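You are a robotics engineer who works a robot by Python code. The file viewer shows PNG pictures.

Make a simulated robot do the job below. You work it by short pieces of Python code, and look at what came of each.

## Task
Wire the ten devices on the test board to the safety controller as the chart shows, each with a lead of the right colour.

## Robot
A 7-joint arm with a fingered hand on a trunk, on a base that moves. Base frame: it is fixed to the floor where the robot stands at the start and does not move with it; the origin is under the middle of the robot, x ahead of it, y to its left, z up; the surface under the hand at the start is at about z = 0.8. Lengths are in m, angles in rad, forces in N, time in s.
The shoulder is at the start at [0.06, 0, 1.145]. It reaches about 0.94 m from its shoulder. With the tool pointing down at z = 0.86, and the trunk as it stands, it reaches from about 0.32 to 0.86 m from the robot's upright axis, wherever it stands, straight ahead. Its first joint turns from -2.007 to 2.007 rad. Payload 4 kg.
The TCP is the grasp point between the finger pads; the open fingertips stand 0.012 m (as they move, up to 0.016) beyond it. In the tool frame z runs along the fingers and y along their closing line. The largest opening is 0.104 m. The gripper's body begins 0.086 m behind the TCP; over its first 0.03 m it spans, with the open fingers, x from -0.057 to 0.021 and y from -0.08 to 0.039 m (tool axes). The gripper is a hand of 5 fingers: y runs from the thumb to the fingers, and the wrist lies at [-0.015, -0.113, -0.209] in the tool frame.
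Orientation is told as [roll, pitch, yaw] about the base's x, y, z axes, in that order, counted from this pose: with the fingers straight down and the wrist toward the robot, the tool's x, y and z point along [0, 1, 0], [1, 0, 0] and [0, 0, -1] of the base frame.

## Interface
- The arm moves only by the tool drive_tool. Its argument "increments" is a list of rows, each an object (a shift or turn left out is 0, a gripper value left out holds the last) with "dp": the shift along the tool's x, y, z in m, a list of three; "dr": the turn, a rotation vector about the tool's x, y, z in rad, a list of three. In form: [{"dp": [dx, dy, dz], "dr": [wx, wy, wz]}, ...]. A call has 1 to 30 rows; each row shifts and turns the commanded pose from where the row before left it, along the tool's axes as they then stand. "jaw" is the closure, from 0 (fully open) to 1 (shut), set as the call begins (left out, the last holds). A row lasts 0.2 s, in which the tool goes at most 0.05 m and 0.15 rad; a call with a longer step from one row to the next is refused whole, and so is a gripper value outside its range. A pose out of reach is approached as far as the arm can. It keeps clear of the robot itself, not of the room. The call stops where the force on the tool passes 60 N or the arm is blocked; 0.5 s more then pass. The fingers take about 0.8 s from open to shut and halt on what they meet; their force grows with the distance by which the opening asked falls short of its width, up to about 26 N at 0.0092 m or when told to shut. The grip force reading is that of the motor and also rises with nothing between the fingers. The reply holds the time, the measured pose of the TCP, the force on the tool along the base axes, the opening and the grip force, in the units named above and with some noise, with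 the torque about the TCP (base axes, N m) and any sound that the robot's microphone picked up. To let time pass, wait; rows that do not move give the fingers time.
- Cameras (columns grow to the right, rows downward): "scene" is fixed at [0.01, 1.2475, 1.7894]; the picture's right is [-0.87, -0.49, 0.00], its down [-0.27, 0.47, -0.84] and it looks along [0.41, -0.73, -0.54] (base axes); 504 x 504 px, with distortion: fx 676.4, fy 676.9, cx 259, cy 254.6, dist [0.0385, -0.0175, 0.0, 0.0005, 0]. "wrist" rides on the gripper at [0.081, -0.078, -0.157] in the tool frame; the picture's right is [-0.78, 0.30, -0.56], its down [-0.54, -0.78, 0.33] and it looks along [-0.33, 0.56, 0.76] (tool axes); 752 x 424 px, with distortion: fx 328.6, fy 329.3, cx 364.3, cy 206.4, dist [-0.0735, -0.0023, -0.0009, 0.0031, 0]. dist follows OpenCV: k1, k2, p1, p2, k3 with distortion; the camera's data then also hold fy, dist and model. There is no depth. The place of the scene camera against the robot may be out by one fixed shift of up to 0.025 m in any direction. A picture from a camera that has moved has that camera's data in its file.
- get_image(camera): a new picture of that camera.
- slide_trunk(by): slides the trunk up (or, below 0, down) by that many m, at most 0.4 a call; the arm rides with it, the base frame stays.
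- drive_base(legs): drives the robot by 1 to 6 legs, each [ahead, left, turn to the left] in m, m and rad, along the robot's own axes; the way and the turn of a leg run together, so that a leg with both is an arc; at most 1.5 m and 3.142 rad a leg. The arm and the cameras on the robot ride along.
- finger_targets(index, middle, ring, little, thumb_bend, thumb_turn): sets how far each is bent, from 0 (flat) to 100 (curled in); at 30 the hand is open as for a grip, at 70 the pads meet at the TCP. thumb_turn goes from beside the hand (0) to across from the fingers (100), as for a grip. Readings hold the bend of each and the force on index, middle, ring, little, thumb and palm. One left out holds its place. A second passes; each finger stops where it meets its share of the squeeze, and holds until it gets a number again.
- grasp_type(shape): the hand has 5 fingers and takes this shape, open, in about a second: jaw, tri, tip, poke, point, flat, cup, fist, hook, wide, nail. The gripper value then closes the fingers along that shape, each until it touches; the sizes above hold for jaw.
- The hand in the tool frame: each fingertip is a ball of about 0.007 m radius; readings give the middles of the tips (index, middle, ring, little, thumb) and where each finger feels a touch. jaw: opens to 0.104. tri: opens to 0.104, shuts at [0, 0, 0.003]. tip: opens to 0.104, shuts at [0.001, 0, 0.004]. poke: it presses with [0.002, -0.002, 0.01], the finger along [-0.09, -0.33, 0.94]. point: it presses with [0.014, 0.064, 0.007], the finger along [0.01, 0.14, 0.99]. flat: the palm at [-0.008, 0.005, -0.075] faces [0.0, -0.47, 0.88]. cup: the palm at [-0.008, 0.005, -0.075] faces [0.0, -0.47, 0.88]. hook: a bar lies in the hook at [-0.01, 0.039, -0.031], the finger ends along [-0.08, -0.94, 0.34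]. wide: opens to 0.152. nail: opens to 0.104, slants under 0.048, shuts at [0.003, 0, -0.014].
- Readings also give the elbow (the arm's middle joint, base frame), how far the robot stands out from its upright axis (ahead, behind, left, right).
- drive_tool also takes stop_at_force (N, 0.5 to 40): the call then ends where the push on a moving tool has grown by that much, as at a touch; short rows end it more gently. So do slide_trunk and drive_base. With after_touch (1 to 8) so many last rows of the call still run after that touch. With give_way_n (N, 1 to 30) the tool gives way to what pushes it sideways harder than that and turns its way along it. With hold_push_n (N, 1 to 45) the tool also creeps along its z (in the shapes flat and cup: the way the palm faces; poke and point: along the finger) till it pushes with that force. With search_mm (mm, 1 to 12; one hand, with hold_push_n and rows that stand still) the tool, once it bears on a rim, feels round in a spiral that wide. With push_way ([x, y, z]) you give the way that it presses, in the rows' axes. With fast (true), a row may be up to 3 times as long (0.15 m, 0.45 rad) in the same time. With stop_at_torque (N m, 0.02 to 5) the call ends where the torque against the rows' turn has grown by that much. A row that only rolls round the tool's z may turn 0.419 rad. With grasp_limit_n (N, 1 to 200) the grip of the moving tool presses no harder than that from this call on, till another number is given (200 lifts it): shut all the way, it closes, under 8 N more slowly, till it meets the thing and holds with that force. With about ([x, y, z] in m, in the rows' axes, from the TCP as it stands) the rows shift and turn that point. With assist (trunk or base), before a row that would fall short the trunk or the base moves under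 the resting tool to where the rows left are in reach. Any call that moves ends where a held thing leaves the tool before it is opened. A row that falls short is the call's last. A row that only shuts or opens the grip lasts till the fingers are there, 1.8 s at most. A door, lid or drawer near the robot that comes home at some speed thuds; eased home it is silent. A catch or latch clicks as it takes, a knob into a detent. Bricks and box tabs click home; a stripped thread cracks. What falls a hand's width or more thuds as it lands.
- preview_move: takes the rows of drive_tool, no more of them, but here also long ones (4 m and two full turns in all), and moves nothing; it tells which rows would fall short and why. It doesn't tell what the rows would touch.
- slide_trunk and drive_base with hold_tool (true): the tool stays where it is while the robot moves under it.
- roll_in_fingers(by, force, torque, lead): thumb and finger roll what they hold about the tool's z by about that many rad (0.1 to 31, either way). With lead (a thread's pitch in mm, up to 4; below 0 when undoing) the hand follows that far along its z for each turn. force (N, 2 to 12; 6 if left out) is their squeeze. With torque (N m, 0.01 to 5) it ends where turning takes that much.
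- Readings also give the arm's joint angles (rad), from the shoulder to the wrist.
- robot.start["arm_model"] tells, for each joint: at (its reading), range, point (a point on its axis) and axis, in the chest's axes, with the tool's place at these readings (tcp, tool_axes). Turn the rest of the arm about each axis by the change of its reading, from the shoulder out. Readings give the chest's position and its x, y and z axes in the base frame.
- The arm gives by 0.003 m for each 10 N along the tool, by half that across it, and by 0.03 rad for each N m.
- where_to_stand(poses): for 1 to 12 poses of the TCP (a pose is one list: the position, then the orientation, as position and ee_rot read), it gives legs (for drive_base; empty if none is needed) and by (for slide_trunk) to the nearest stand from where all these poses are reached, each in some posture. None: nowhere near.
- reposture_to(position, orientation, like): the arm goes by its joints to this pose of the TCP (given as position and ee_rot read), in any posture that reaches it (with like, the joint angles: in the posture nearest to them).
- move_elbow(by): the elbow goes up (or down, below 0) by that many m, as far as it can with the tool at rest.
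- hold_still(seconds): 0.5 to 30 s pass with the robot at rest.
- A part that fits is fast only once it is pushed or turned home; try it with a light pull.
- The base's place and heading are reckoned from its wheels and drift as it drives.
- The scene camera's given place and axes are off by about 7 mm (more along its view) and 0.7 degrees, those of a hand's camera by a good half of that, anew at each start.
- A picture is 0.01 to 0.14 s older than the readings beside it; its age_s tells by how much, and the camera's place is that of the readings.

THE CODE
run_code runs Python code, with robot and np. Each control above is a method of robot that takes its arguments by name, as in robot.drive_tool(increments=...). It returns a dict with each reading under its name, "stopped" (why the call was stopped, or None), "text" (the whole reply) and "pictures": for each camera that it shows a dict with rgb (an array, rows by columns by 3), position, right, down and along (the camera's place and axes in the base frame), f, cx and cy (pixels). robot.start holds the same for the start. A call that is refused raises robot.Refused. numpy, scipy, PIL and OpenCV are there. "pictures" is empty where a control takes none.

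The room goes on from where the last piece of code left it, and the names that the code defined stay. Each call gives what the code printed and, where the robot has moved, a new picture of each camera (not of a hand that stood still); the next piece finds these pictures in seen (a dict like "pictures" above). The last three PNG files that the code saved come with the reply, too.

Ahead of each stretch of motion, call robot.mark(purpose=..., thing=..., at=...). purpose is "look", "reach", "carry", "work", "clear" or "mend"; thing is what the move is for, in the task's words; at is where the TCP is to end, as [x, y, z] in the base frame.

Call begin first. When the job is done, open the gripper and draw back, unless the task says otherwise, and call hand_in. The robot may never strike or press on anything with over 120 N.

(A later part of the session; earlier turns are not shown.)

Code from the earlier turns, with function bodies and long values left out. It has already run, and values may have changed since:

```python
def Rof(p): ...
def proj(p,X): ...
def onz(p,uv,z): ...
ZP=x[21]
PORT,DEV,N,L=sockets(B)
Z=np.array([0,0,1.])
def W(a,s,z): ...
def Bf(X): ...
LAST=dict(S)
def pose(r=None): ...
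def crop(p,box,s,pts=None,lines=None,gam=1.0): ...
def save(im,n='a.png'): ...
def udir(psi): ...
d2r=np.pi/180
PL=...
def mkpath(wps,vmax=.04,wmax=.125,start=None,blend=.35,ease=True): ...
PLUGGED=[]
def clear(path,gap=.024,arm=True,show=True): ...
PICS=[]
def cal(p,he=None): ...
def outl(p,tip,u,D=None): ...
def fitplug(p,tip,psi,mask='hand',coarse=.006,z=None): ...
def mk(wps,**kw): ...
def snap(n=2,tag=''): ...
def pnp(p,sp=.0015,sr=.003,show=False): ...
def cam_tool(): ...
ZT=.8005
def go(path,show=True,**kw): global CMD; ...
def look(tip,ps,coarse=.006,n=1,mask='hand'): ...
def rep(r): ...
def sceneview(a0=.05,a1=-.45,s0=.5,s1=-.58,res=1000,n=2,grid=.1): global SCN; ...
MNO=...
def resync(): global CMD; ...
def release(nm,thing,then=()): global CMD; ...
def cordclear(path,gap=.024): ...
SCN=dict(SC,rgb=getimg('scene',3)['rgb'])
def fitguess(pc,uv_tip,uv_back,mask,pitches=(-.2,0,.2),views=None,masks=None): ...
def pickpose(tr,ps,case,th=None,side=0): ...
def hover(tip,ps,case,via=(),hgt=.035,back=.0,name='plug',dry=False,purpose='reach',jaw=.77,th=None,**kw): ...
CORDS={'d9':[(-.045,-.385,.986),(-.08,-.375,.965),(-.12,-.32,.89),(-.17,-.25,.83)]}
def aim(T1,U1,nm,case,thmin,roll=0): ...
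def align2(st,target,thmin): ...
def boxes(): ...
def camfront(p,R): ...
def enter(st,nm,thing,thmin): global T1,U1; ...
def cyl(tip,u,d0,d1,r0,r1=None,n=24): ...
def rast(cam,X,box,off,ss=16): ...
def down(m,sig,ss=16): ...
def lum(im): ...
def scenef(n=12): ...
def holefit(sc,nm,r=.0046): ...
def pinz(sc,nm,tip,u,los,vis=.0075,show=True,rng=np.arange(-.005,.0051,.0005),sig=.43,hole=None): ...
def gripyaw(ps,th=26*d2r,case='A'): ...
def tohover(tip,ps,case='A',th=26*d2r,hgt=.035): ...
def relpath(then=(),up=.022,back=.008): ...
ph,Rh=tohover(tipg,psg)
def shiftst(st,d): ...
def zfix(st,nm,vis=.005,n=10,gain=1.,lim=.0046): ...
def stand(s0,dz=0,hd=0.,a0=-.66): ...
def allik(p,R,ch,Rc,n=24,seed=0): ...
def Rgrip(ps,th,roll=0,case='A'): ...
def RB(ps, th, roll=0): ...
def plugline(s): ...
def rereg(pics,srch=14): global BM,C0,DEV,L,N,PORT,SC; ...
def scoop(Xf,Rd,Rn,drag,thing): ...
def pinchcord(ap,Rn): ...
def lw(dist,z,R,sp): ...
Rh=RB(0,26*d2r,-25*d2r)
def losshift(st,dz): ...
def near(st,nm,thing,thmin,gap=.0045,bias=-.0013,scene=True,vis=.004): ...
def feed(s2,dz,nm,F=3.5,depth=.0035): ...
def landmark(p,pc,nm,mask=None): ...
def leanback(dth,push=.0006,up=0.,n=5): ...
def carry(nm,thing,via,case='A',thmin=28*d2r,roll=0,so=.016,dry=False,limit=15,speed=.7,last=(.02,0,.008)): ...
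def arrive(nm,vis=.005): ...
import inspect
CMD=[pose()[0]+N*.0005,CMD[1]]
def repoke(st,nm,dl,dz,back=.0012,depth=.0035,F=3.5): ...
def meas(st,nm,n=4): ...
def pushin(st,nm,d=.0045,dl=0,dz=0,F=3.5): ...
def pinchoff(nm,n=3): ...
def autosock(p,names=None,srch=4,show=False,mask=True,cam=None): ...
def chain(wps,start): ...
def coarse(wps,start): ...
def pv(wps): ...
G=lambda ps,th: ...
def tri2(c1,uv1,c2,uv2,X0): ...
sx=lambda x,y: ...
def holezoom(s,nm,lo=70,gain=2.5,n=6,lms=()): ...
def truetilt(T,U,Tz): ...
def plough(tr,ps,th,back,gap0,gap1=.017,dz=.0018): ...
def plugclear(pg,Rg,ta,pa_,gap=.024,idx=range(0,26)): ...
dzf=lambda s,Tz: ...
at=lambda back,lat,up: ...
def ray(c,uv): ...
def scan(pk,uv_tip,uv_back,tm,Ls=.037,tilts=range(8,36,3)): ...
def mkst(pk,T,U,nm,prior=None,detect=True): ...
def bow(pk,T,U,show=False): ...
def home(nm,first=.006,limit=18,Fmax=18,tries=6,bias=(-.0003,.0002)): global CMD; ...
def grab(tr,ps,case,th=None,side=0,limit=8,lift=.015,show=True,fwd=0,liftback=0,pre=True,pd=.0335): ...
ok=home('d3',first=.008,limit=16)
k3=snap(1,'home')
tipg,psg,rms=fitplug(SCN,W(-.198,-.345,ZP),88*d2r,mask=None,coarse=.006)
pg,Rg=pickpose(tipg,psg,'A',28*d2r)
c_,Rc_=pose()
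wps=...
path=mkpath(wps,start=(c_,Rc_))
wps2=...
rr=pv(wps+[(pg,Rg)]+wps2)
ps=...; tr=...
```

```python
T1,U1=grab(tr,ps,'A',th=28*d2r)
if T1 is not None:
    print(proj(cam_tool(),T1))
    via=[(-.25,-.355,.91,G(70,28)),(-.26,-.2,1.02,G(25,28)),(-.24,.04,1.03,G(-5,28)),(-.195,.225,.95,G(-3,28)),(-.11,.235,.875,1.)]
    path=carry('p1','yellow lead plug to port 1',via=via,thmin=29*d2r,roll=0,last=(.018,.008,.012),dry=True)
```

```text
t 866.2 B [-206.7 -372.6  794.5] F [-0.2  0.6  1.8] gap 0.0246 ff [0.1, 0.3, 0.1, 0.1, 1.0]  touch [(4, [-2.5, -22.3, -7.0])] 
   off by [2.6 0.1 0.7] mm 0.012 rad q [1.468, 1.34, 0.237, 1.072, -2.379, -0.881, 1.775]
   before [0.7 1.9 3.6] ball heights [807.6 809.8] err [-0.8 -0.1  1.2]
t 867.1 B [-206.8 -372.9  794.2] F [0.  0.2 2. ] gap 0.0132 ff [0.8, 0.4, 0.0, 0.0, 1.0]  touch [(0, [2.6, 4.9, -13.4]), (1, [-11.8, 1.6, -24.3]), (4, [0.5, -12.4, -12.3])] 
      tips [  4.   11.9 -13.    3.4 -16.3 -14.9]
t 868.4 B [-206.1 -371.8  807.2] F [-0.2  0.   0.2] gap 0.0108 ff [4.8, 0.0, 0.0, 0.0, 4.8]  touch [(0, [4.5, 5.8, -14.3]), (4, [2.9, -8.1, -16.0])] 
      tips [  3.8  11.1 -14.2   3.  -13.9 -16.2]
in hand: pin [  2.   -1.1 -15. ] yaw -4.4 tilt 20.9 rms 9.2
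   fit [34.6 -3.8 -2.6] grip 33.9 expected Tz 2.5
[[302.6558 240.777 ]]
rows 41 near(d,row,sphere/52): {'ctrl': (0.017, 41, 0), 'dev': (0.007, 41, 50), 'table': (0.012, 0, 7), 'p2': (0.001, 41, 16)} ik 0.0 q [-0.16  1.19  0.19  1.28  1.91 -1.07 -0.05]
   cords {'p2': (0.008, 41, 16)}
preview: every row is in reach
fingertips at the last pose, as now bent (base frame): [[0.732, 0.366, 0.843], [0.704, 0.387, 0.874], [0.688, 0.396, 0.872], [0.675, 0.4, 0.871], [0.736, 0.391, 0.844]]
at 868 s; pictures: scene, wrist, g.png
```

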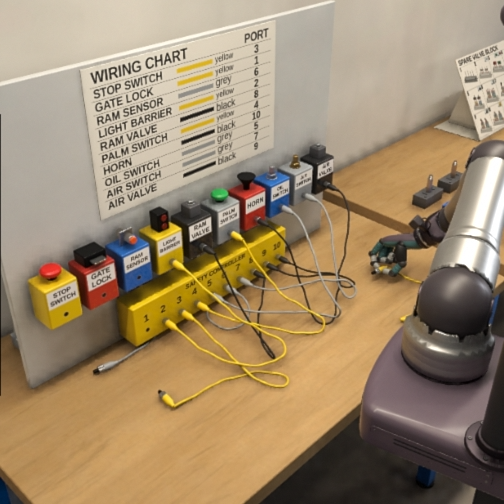

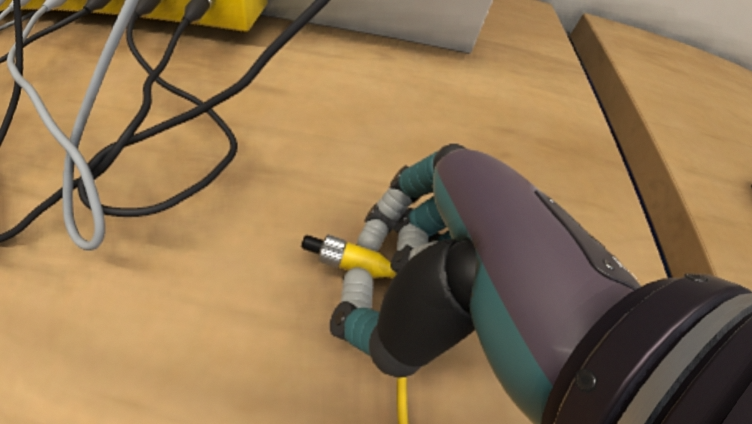

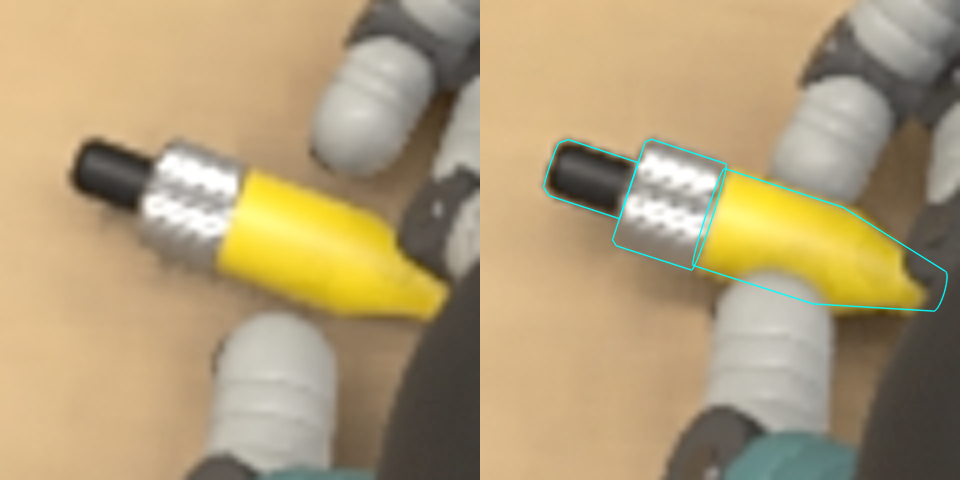

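```python
r=carry('p1','yellow lead plug to port 1',via=via,thmin=28.5*d2r,roll=0,last=(.018,.008,.012))
st,s1=arrive('p1'); print(st['T']*1000,proj(cam_tool(),st['T']),bow(st['p'],st['T'],st['U']))
save(sceneview(0.05,-.47,.45,-.58,res=1000,n=4,grid=.1),'top.png')
```

```text
rows 41 near(d,row,sphere/52): {'ctrl': (0.017, 41, 0), 'dev': (0.007, 41, 50), 'table': (0.012, 0, 7), 'p2': (0.001, 41, 16)} ik 0.0 q [-0.16  1.19  0.19  1.28  1.91 -1.07 -0.05]
   cords {'p2': (0.008, 41, 16)}
t 878.2 B [-46.1 203.3 827.4] F [-1.3  0.4 -0.8] gap 0.0093 ff [6.7, 0.0, 0.1, 0.0, 6.6]  touch [(0, [3.2, 6.7, -14.1]), (4, [2.5, -7.8, -15.4])] 
   off by [-0.1 -1.4 -3.3] mm 0.003 rad q [-0.239, 1.143, 0.084, 1.395, 1.979, -0.997, 0.009]
      tips [  3.5  11.8 -14.2   3.  -13.7 -15.5]
in hand: pin [  2.5  -0.5 -15. ] yaw -4.5 tilt 21.7 rms 12.7 | tip-socket [-15.5   0.3   2.8] dir [0.988 0.073 0.137] ['p1'] cam off [ 0.4 -0.6  0.4]
scene: shift 5.0 tip-socket [-16.8   2.6   7.8] rms [6.7 6.6 6.6]
[34.9374 -3.2475 -2.0454] [[301.8323 239.8107]] (np.float64(-6.7), np.float64(2.4), 0.055)
at 880 s; pictures: scene, wrist, a.png, top.png
```

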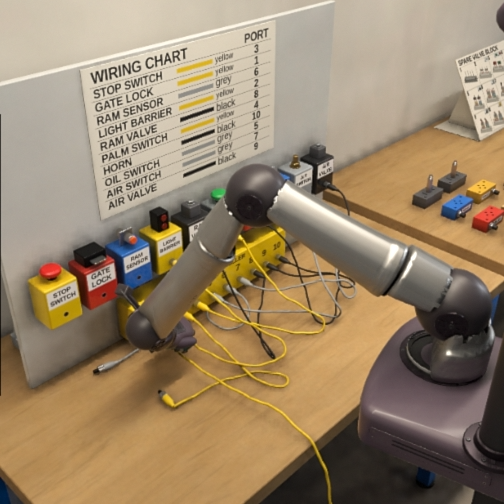

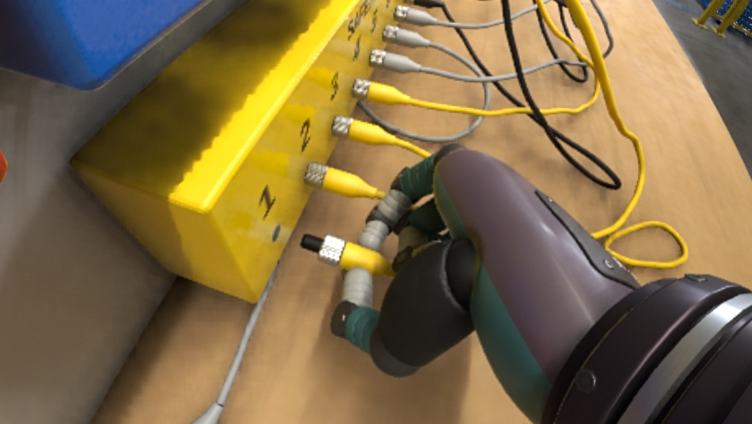

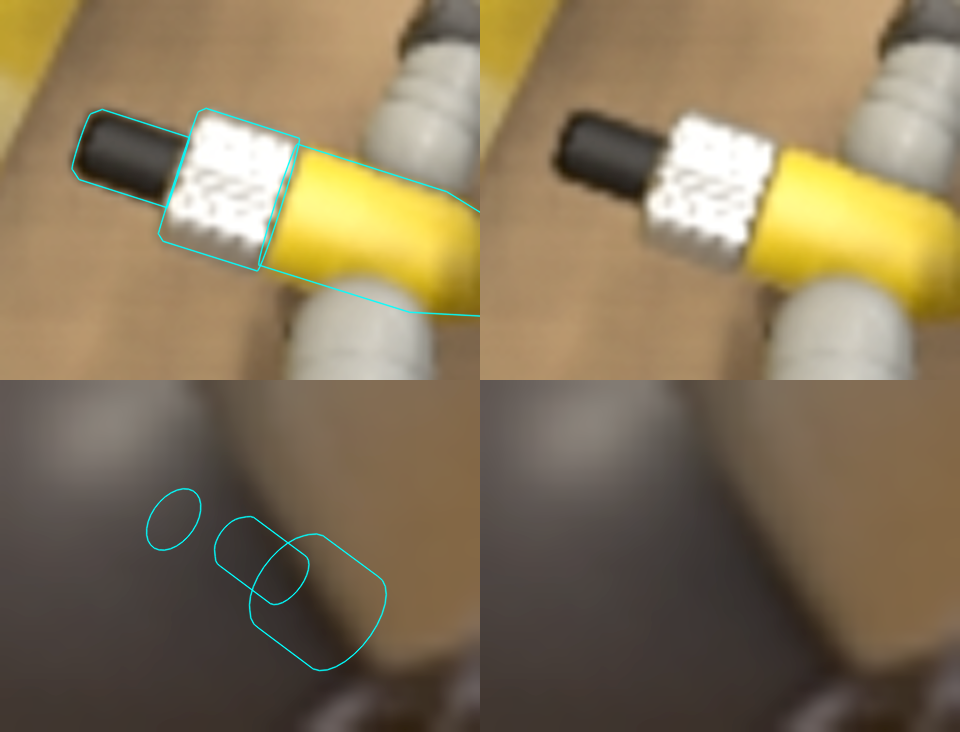

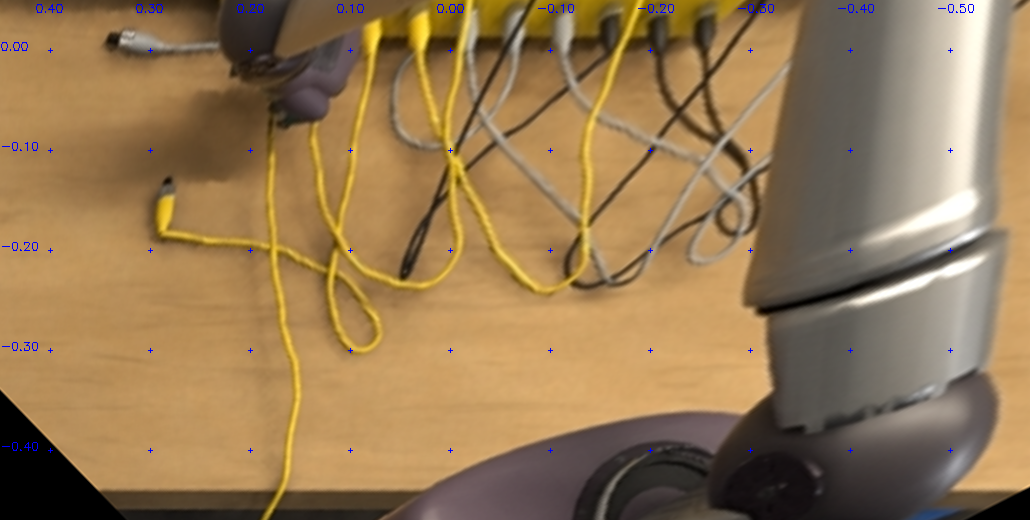

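```python
s2,s3=near(losshift(st,dzf(st,1.8)),'p1','yellow lead plug into port 1',28.5*d2r,bias=dzf(st,1.8)); print(s2['T']*1000,bow(s2['p'],s2['T'],s2['U']))
```

```text
camfront at home -6.9 lean 28.5
in hand: pin [  2.6  -0.5 -15. ] yaw -3.6 tilt 23.3 rms 13.8 | tip-socket [-4.9  1.3  3.3] dir [0.995 0.038 0.096] ['p1'] cam off [-0.3 -0.3  0.1]
biased [-4.  -0.4 -0.3] [ 1.    -0.011 -0.008]
scene: shift -5.0 tip-socket [-2.8 -2.8 -5.3] rms [9.2 9.2 9.3]
[34.7334 -2.7492 -1.1991] (np.float64(-5.3), np.float64(0.6), 0.042)
at 882 s; pictures: scene, wrist, a.png
```

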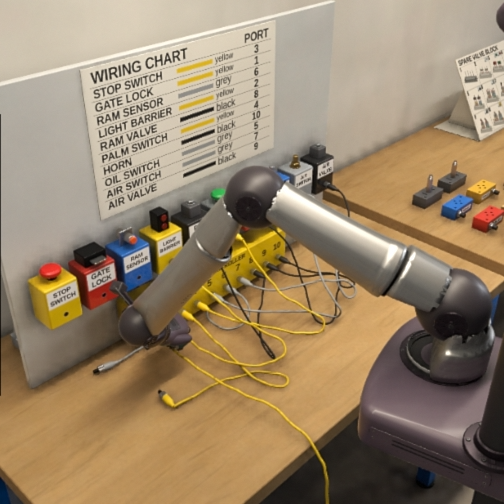

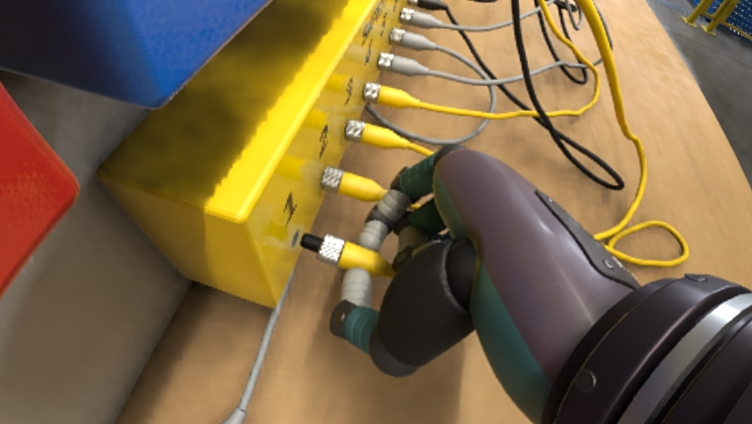

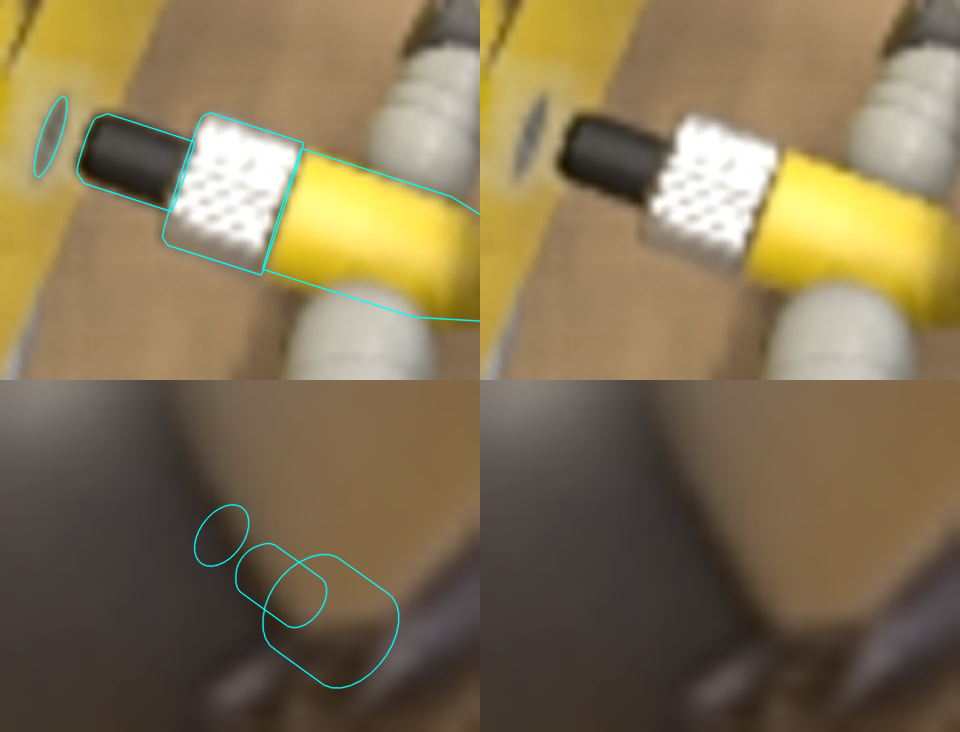

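```python
r,v=feed(s2,dzf(s2,1.3),'p1')
```

```text
tip-socket [-4.3  0.2  0.9]
t 886.9 B [-28.2 205.7 829.4] F [-2.4  0.1 -1.7] gap 0.0092 ff [10.6, 0.0, 0.1, 0.0, 10.7]  touch [(0, [4.0, 7.4, -13.6]), (4, [4.0, -8.3, -16.3])] 
rigid [ 2.3  0.1 -0.8]
depth 1.9  side 1.0  yaw 20.4 pitch 39.3 rms 11.9
at 887 s; pictures: scene, wrist, a.png
```

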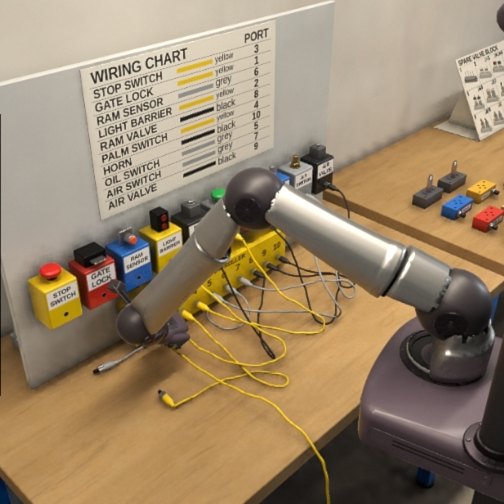

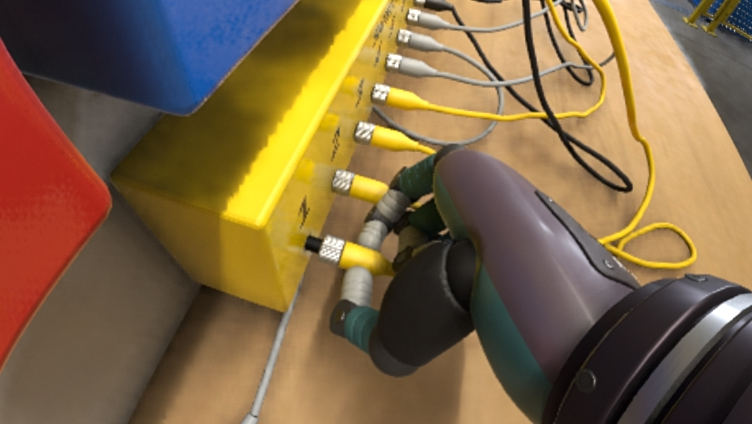

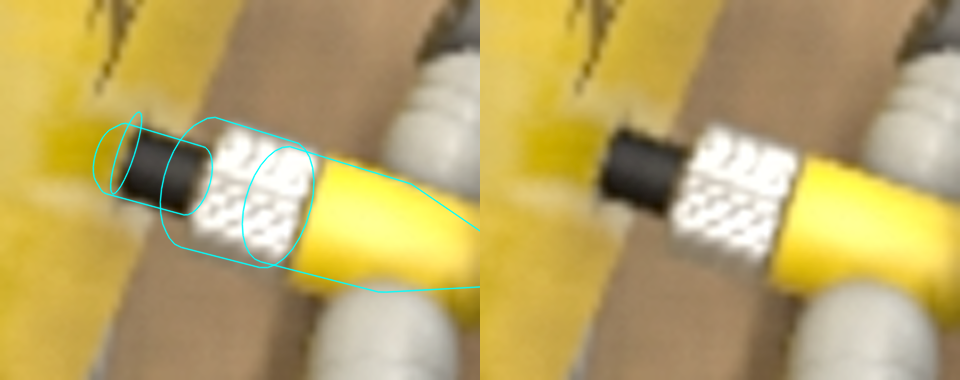

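```python
ok=home('p1',first=.008,limit=17); print(ok)
k3=snap(1,'home'); save(crop(k3,(280,160,420,300),6,gam=.8),'a.png')
save(sceneview(0.08,-.5,.55,-.1,res=1300,n=4,grid=.05),'top.png')
```

```text
pinch-socket [-31.5   0.8  -1.9]
  push t 888.5 pinch [-26.4   0.1  -0.3] F [-5.  -0.7 -0. ] ff [18.6, 0.0] 17.5 x 0.0043 0.0007 cam -9.2  
  push t 889.6 pinch [-24.3  -1.5  -0.1] F [-12.8  -2.1   1.1] ff [19.7, 0.1] 17.9 x 0.0043 -0.0002 cam -5.9  
  push t 890.5 pinch [-20.7   0.   -1.1] F [-11.1  -1.8   0.8] ff [19.3, 0.0] 17.6 x 0.0043 -0.0002 cam -2.4  SNAP
True
at 891 s; pictures: scene, wrist, a.png, top.png
```

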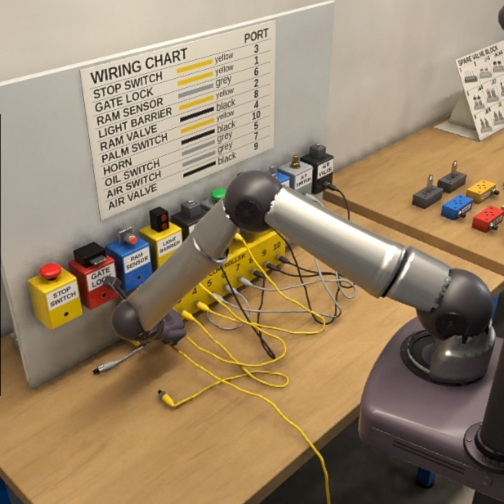

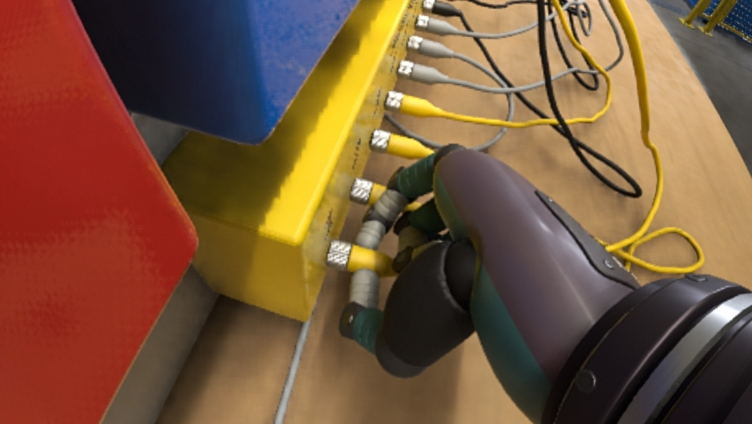

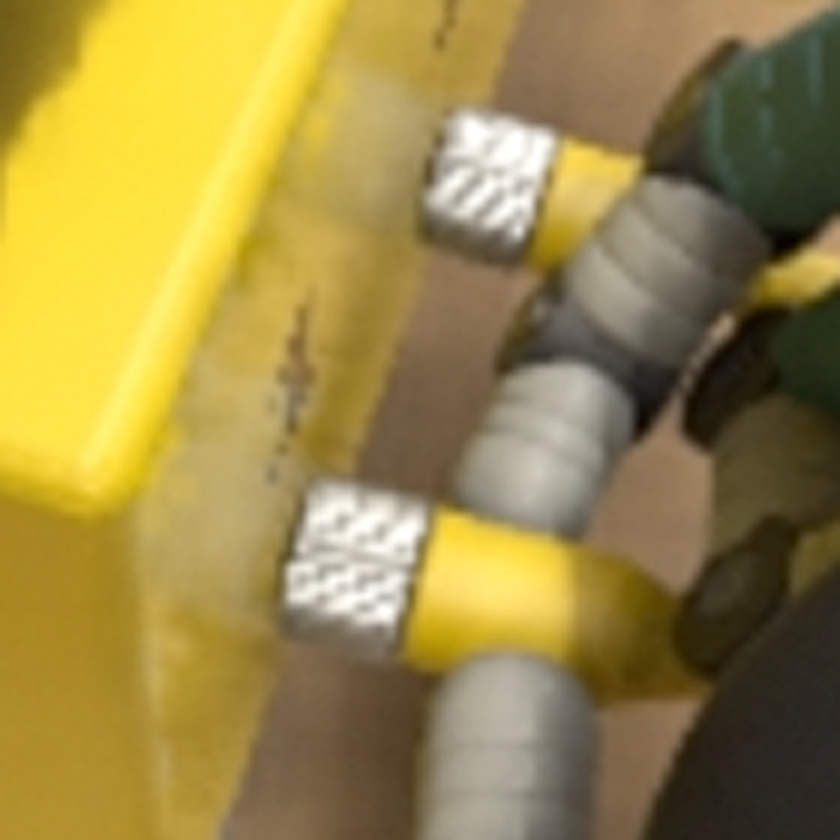

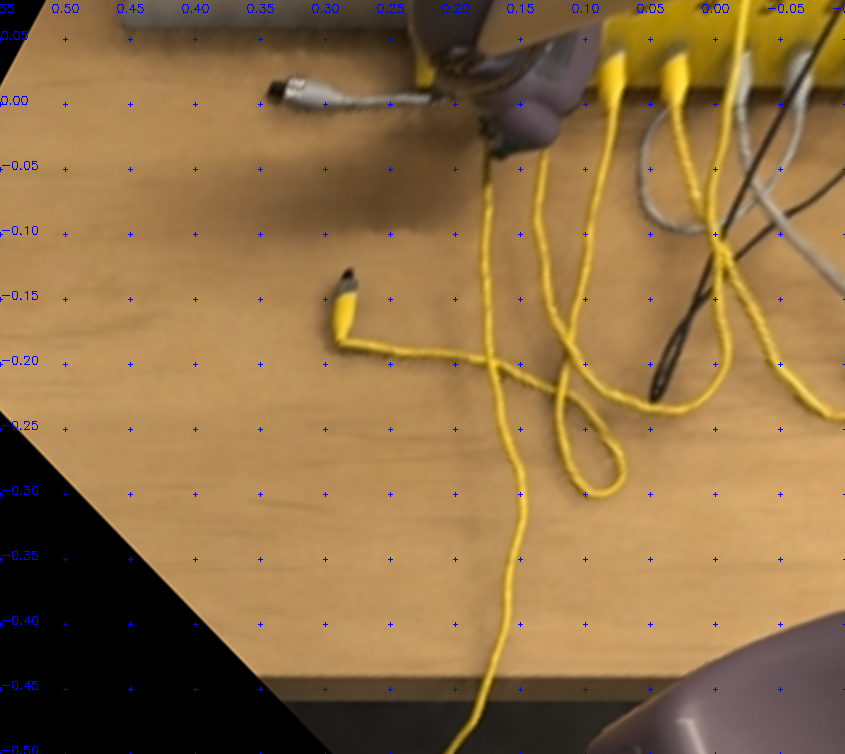

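```python
CORDS['p1']=[(-0.045,0.206,0.845),(-0.2,0.19,0.822),(-0.3,0.16,0.812),(-0.44,0.18,0.802)]
kq=[q_ for q_ in PICS if q_['tag']=='hover' and abs(Bf(q_['tcp'])[1]-.216)<.004][-1]; pcq=pnp(kq,show=True)
tipg,psg,rms=fitplug(pcq,W(.008,.345,ZP),82*d2r,mask=MNO,coarse=.006); print(Bf(tipg),psg/d2r,rms)
t2,p2_,rms=fitplug(SCN,W(.008,.345,ZP),82*d2r,mask=None,coarse=.003); print(Bf(t2),p2_/d2r,rms)
# where is the controller's left end, and the board's foot
for uv in ([179,133],[145,96]): print(Bf(onz(pcq,uv,ZT+.004)),Bf(onz(pcq,uv,ZT)))
Rh=G(30,28); ibt=np.array([.0013,.0274,-.0151])
ub=udir(psg); Xi=tipg-ub*.043+np.cross(ub,Z)*.0165; Xi[2]=.8098
ph=Xi-Rh@ibt; print(Bf(Xi),Bf(ph),camfront(ph,Rh))
PL=PLUGGED[:]; PLUGGED.append('p1'); clear([(ph,Rh),(ph+Z*.04,Rh)],.04); cordclear([(ph,Rh)],.04); PLUGGED[:]=PL
for cx in (-.057,.021):
    for cz in (-.086,-.116): print(Bf(ph+Rh@np.array([cx,.039,cz])).round(3))
```

```text
pnp 3 shift [ 0.86 -0.87  0.68] turn [ 0.2 -1.2 -0.8] rms px 0.03
[0.0089 0.3444 0.8076] 79.49647034955333 6.755031132252957
[0.0075 0.3443 0.8076] 80.23756659346164 4.962602128027235
Traceback (most recent call last):
  File "code286", line 6, in <module>
    for uv in ([179,133],[145,96]): print(Bf(onz(pcq,uv,ZT+.004)),Bf(onz(pcq,uv,ZT)))
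                                             ~~~^^^^^^^^^^^^^^^^
  File "code3", line 19, in onz
    o,d=ray(p,uv); return o+d*(z-o[2])/d[2]
    ^^^
ValueError: too many values to unpack (expected 2)
at 891 s; pictures: none, as the robot has not moved
```

```python
ray_dir=ray
def ray(p,uv):
    d_=ray_dir(p,np.asarray(uv,float)); return np.array(p['position'],float),d_
src=inspect.getsource(scan).replace('ray(ct_','ray_dir(ct_'); exec(src)
print(proj(pcq,onz(pcq,[179,133],ZT)))
refs={}
for k_,f_ in list(globals().items()):
    if inspect.isfunction(f_) and f_.__code__.co_filename.startswith('code'):
        st_=[f_.__code__]
        while st_:
            c_=st_.pop(); st_+=[k2 for k2 in c_.co_consts if inspect.iscode(k2)]
            import dis
            for ins in dis.get_instructions(c_):
                if ins.opname=='LOAD_GLOBAL': refs.setdefault(ins.argval,set()).add((k_,int(f_.__code__.co_filename[4:])))
for n_,us in refs.items():
    g_=globals().get(n_)
    if inspect.isfunction(g_) and g_.__code__.co_filename.startswith('code') and int(g_.__code__.co_filename[4:])>175 and min(u_[1] for u_ in us)<175: print('newer',n_,g_.__code__.co_filename,[u_[0] for u_ in us])
print({n_:[u_[0] for u_ in us][:3] for n_,us in refs.items() if n_ in globals() and not callable(globals()[n_]) and not inspect.ismodule(globals()[n_]) and len(n_)<=3 and n_ not in('N','L','Z','BM','C0','CMD','d2r','PD','ZP','ZB','ZT','PIN','LOG')})
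```

```text
[[179. 133.]]
newer ray code287 ['tri', 'onz', 'onx']
newer autosock code209 ['rereg', 'look', 'state2', 'state']
{'P0s': ['_BA', 'BA', 'res0'], 'P0w': ['res0'], 'SP': ['_BA', 'BA', 'res0'], 'SD': ['_BA', 'BA', 'res0'], 'WP': ['res0'], 'WD': ['res0'], 'AM': ['fk'], 'R0': ['Rtool', 'eul'], 'RNG': ['allik', 'ik'], 'B': ['_BA', 'evalstand', 'BA'], 'tg': ['evalstand'], 'DEV': ['rereg', 'sock'], 'HE': ['_BA', 'BA', 'cal'], 'DIM': ['parts'], 'ang': ['ring', 'circ', 'parts'], 'PTS': ['_BA', 'BA'], 'XS': ['_BA', 'BA'], 'TH': ['nominal', 'aimR', 'pickpose'], 'MC': ['fithand', 'fithole', 'landmark'], 'm1': ['cam_tool'], 'ct': ['onx'], 'SC': ['scenef', 'sceneview', 'rereg'], 'SCN': ['sceneview', 'T3'], 'c56': ['T3'], 'c55': ['T3'], 'pg': ['at'], 'u': ['at'], 'l': ['at'], 'y0': ['at'], 'dzb': ['at'], 'T1': ['carry', 'arrive'], 'U1': ['carry', 'arrive'], 'IDX': ['scoop'], 'hp': ['lw'], 'dd': ['lw']}
at 891 s; pictures: none, as the robot has not moved
```

```python
for uv in ([179,133],[145,96]): print(Bf(onz(pcq,uv,ZT+.004)),Bf(onz(pcq,uv,ZT)))
Rh=G(30,28); ibt=np.array([.0013,.0274,-.0151])
ub=udir(psg); Xi=tipg-ub*.043+np.cross(ub,Z)*.0165; Xi[2]=.8098
ph=Xi-Rh@ibt; print(Bf(Xi),Bf(ph),camfront(ph,Rh))
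PL=PLUGGED[:]; PLUGGED.append('p1'); clear([(ph,Rh),(ph+Z*.04,Rh)],.04); cordclear([(ph,Rh)],.04); PLUGGED[:]=PL
for cx in (-.057,.021):
    for cz in (-.086,-.116): print(Bf(ph+Rh@np.array([cx,.039,cz])).round(3))
```

```text
[0.0134 0.2345 0.8045] [0.0176 0.2335 0.8005]
[0.0691 0.2366 0.8045] [0.0744 0.2357 0.8005]
[0.0173 0.2991 0.8098] [0.0087 0.3258 0.7959] -0.01548630622319978
rows 1 near(d,row,sphere/52): {'board': (0.028, 1, 10), 'ctrl': (0.016, 0, 10), 'dev': (0.014, 0, 50), 'table': (0.001, 0, 7)} ik 0.0 q [-0.25  1.2   0.17  1.21  1.76 -0.83 -0.33]
   cords {}
[-0.05   0.247  0.845]
[-0.063  0.24   0.872]
[0.009 0.281 0.882]
[-0.003  0.274  0.908]
at 891 s; pictures: none, as the robot has not moved
```

```python
r=release('p1','yellow lead plug in port 1',then=[(W(-.055,.228,.868),CMD[1],.6)])
path=mk([(W(-.04,.305,.855),G(24,28),.7),(ph+Z*.028-N*.003,Rh,.5)]); clear(path,.04); cordclear(path,.04); print(max(camfront(*q_) for q_ in path))
robot.mark(purpose='reach',thing='grey lead, second plug',at=[float(v) for v in ph]); r=go(path,jaw=.62)
p=snap(3,'hover'); autosock(p); pc=pnp(p,show=True); tip,ps,rms=fitplug(pc,tipg,psg,mask=MNO,coarse=.003); c0=cal(p); tr=c0['position']+Rof(c0)@Rof(pc).T@(tip-pc['position']); print(Bf(tip),Bf(tr),ps/d2r,rms)
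save(crop(pc,(260,160,460,330),4,None,outl(pc,tip,udir(ps)),.8),'a.png')
```

```text
unloaded F [-4.8  1.4 -1.8]
t 895.5 B [-53.9 227.2 869.7] F [-0.2 -0.1 -0.3] gap 0.0257 ff [0.0, 0.1, 0.0, 0.0, 0.1]  
rows 11 near(d,row,sphere/52): {'ctrl': (0.009, 8, 10), 'dev': (0.017, 11, 50), 'table': (0.029, 11, 7), 'p1': (0.024, 3, 7)} ik 0.0 q [-0.21  1.23  0.25  1.21  1.67 -0.87 -0.29]
   cords {'p1': (0.028, 2, 7)}
-0.018486306223199765
t 898.2 B [  5.6 326.1 821.9] F [ 0.1  0.8 -0.8] gap 0.0385 ff [0.0, 0.1, 0.0, 0.0, 0.0]  
[0.0094 0.3448 0.8076] [0.0094 0.3448 0.8076] 79.77655436028529 5.04080274791605
at 898 s; pictures: scene, wrist, a.png
```

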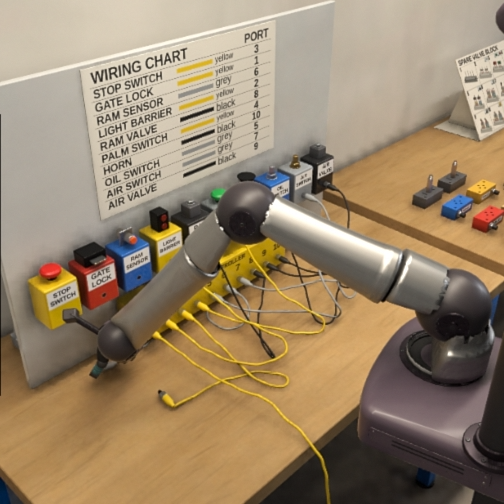

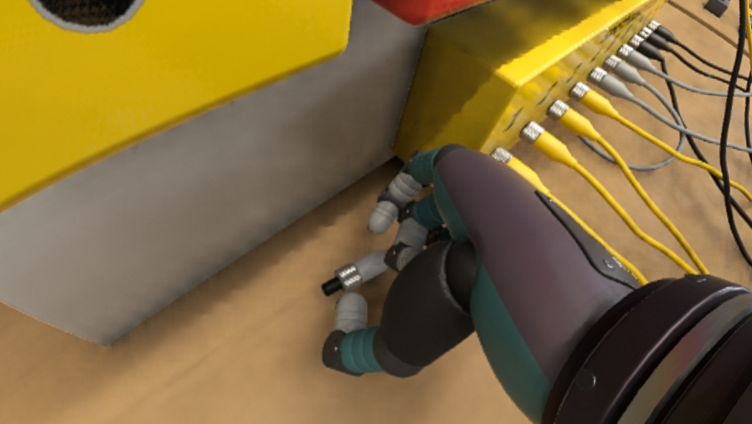

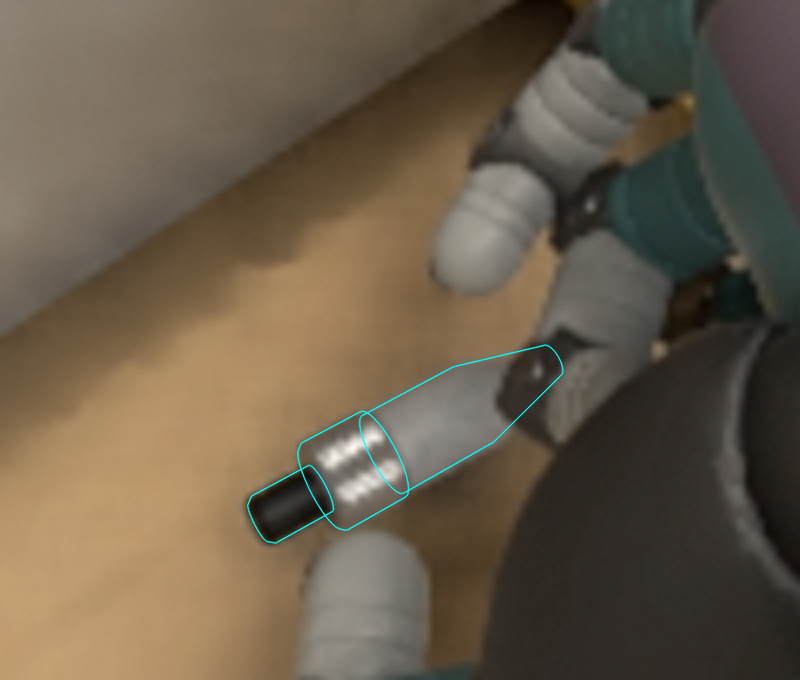

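```python
ub=udir(ps); Xi=tr-ub*.044+np.cross(ub,Z)*.016; Xi[2]=.8098; ph=Xi-Rh@ibt
off=CMD[0]-p['tcp']; print(off)
path=mk([(ph+off+Z*.008,Rh,.3),(ph+off,Rh,.15)]); r=go(path,stop_at_force=4)
if not r['stopped']:
    robot.mark(purpose='work',thing='draw the grey plug out from beside the controller',at=[float(v) for v in ph+udir(165*d2r)*.036])
    r=go(mk([(CMD[0]+udir(165*d2r)*.036,Rh,.15)]),stop_at_force=4)
kb=snap(2,'ploughed'); save(crop(kb,(260,160,460,330),4,gam=.7),'a.png')
```

```text
[-0.0004 -0.0005  0.0014]
t 903.0 B [  9.  326.4 797.2] F [-1.7 -0.7  1.6] gap 0.038 ff [0.0, 2.4, 0.0, 0.1, 0.1]  touch [(1, [-9.2, 13.7, -23.9])] 
t 905.2 B [-26.1 334.6 797.3] F [ 0.3 -1.2 -0.3] gap 0.0393 ff [0.1, 0.0, 0.0, 0.0, 0.1]
at 905 s; pictures: scene, wrist, a.png
```

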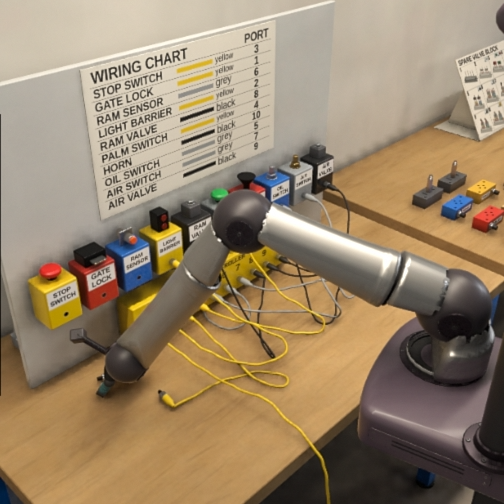

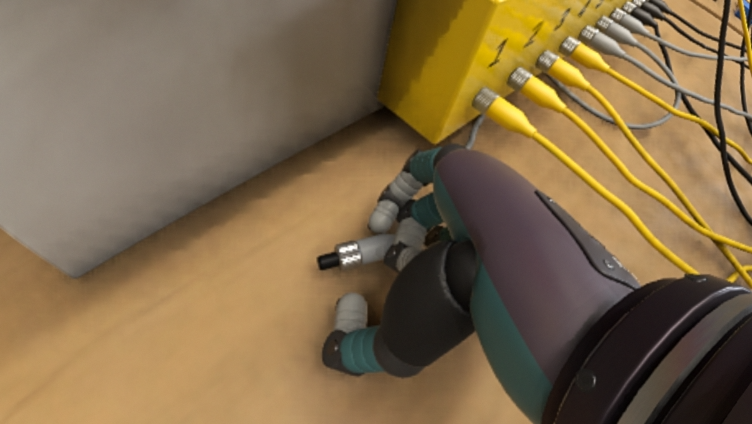

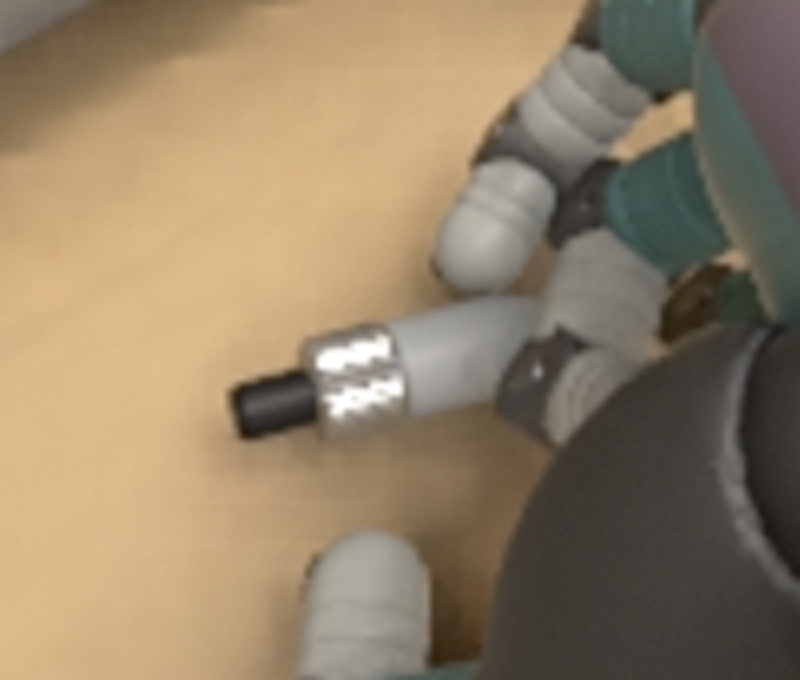

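```python
import inspect
resync()
pc=cal(kb)
r=fitplug(pc,onz(pc,[318,262],ZP),60*d2r,mask=MNO,coarse=.003)
print(r, Bf(r[0]), r[1]/d2r)
print(Bf(CMD[0]))
```

```text
(array([0.8032, 0.5125, 0.8076]), np.float64(1.1816133417477963), np.float64(7.334548306377329)) [-0.0162  0.3521  0.8076] 67.70145749849813
[-0.0261  0.3346  0.7973]
at 905 s; pictures: none, as the robot has not moved
```

```python
sceneview(n=4)
from PIL import Image
Image.fromarray(kb['rgb']).resize((1504,848),Image.LANCZOS).save('w.png')
```

```text
at 907 s; pictures: w.png
```

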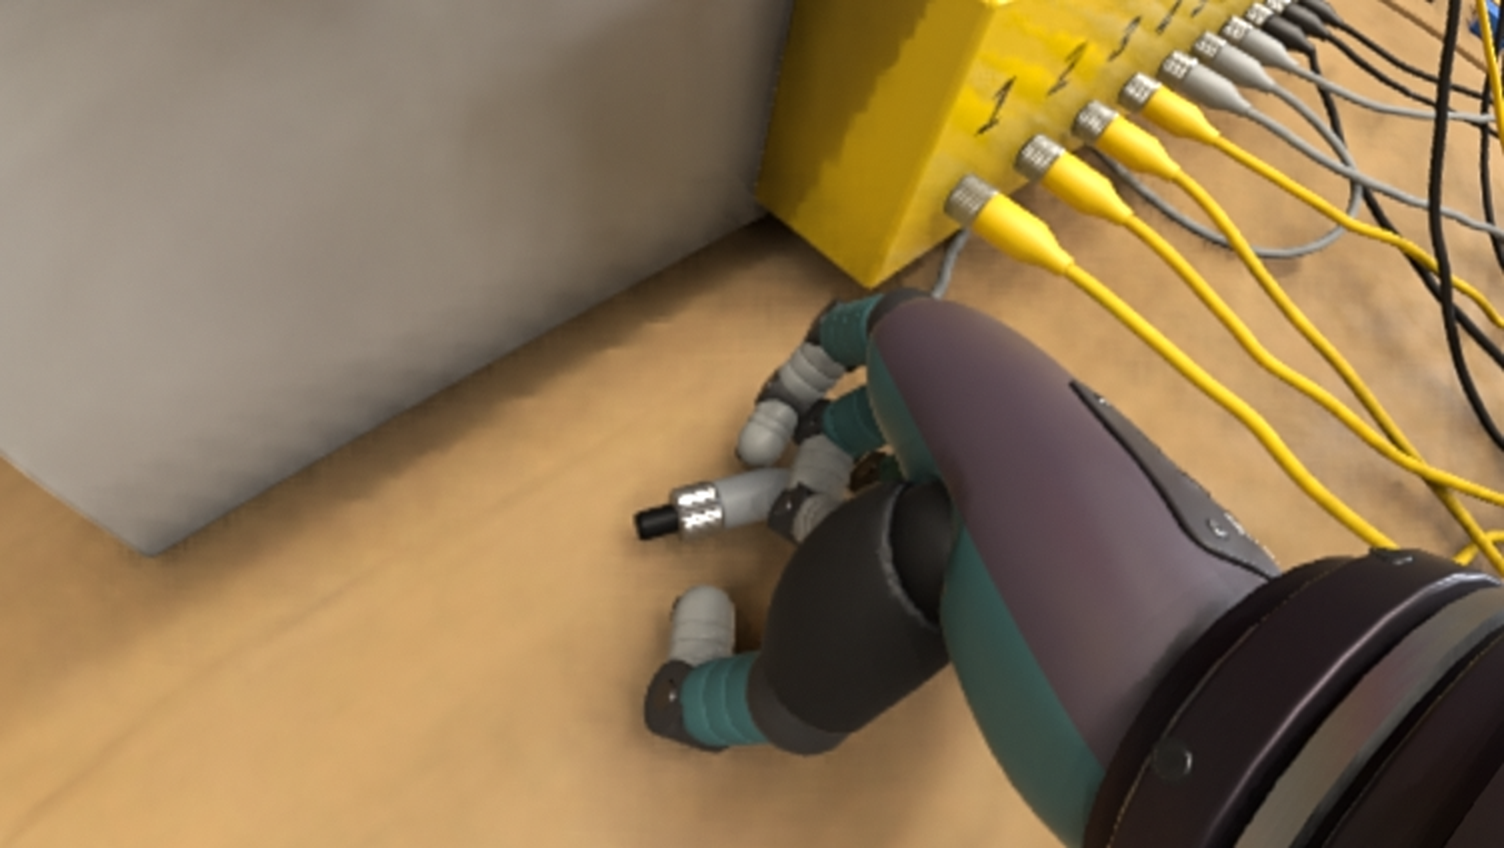

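```python
tipg,psg,_=r
pg,Rg=pickpose(tipg,psg,'A',26*d2r)
print(Bf(pg), camfront(pg,Rg), Bf(pg+Rg@np.array([-.057,.039,-.086])))
clear([(pg+Z*.02,Rg),(pg,Rg)],.024)
print(CORDS if len(str(CORDS))<1500 else 'long', PLUGGED)
```

```text
[-0.0272  0.3226  0.7936] -0.08622008307760892 [-0.0248  0.2255  0.8459]
rows 1 near(d,row,sphere/52): {'ctrl': (0.009, 0, 25), 'table': (-0.001, 1, 7), 'p1': (0.015, 1, 42)} ik 0.0 q [-0.17  1.16  0.07  1.5   0.79 -0.37  0.12]
{'d9': [(-0.045, -0.385, 0.986), (-0.075, -0.37, 0.955), (-0.12, -0.32, 0.88), (-0.15, -0.27, 0.82)], 'd6': [(-0.045, -0.128, 0.986), (-0.1, -0.128, 0.925), (-0.16, -0.115, 0.862), (-0.22, -0.09, 0.82)], 'p9': [(-0.045, -0.16, 0.845), (-0.07, -0.165, 0.837), (-0.095, -0.19, 0.822), (-0.12, -0.24, 0.81)], 'd8': [(-0.045, -0.299, 0.986), (-0.085, -0.295, 0.955), (-0.17, -0.275, 0.875), (-0.255, -0.25, 0.81)], 'd7': [(-0.045, -0.214, 0.986), (-0.09, -0.205, 0.945), (-0.17, -0.18, 0.865), (-0.225, -0.15, 0.815)], 'p5': [(-0.045, 0.023, 0.845), (-0.09, 0.0, 0.83), (-0.17, -0.09, 0.815), (-0.225, -0.14, 0.81)], 'd5': [(-0.045, -0.043, 0.986), (-0.09, -0.035, 0.945), (-0.17, -0.04, 0.875), (-0.24, -0.05, 0.82)], 'p4': [(-0.045, 0.069, 0.845), (-0.1, 0.05, 0.835), (-0.19, 0.0, 0.815), (-0.24, -0.05, 0.82)], 'd4': [(-0.045, 0.043, 0.986), (-0.09, 0.045, 0.95), (-0.16, 0.047, 0.875), (-0.22, 0.05, 0.81)], 'p3': [(-0.045, 0.115, 0.845), (-0.12, 0.115, 0.825), (-0.22, 0.12, 0.81), (-0.3, 0.1, 0.805)], 'p2': [(-0.045, 0.16, 0.845), (-0.12, 0.145, 0.825), (-0.22, 0.125, 0.812), (-0.32, 0.12, 0.805)], 'd3': [(-0.045, 0.128, 0.986), (-0.09, 0.12, 0.95), (-0.17, 0.085, 0.88), (-0.24, 0.07, 0.83)], 'p1': [(-0.045, 0.206, 0.845), (-0.2, 0.19, 0.822), (-0.3, 0.16, 0.812), (-0.44, 0.18, 0.802)]} ['p9', 'd9', 'p10', 'd6', 'p8', 'd8', 'p7',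 'p6', 'p5', 'd7', 'p4', 'd5', 'd4', 'p3', 'p2', 'd3', 'p1']
at 907 s; pictures: none, as the robot has not moved
```

```python
p0,R0_=CMD[0].copy(),CMD[1].copy()
path=mk([(p0+Z*.016,R0_,.3),(pg+Z*.022+L*.003,Rg,.5)])
clear(path,.039); cordclear(path,.039)
robot.mark(purpose='reach',thing='free plug of the grey lead from port 6',at=[float(v) for v in pg])
k=3
r=go(path[:k+1],show=False)
r=go(path[k:],jaw=.77); rep(r)
p,pc,tip,ps,tr=look(tipg,psg,coarse=.003,mask=MNO)
save(crop(pc,(265,180,425,330),5,None,outl(pc,tip,udir(ps)),.7),'g.png')
```

```text
rows 14 near(d,row,sphere/52): {'ctrl': (0.011, 14, 25), 'table': (0.002, 0, 7), 'p1': (0.025, 13, 42)} ik 0.0 q [-0.16  1.1   0.09  1.52  0.87 -0.36  0.02]
   cords {}
t 911.3 B [-28.2 326.1 815.8] F [0.3 0.1 0. ] gap 0.0236 ff [0.0, 0.1, 0.0, 0.0, 0.0]  
      tips [  2.   20.8 -14.8   1.7 -19.7 -15. ]
plug [-0.0141  0.3518  0.8076] 67.5 5.8
at 911 s; pictures: scene, wrist, g.png
```

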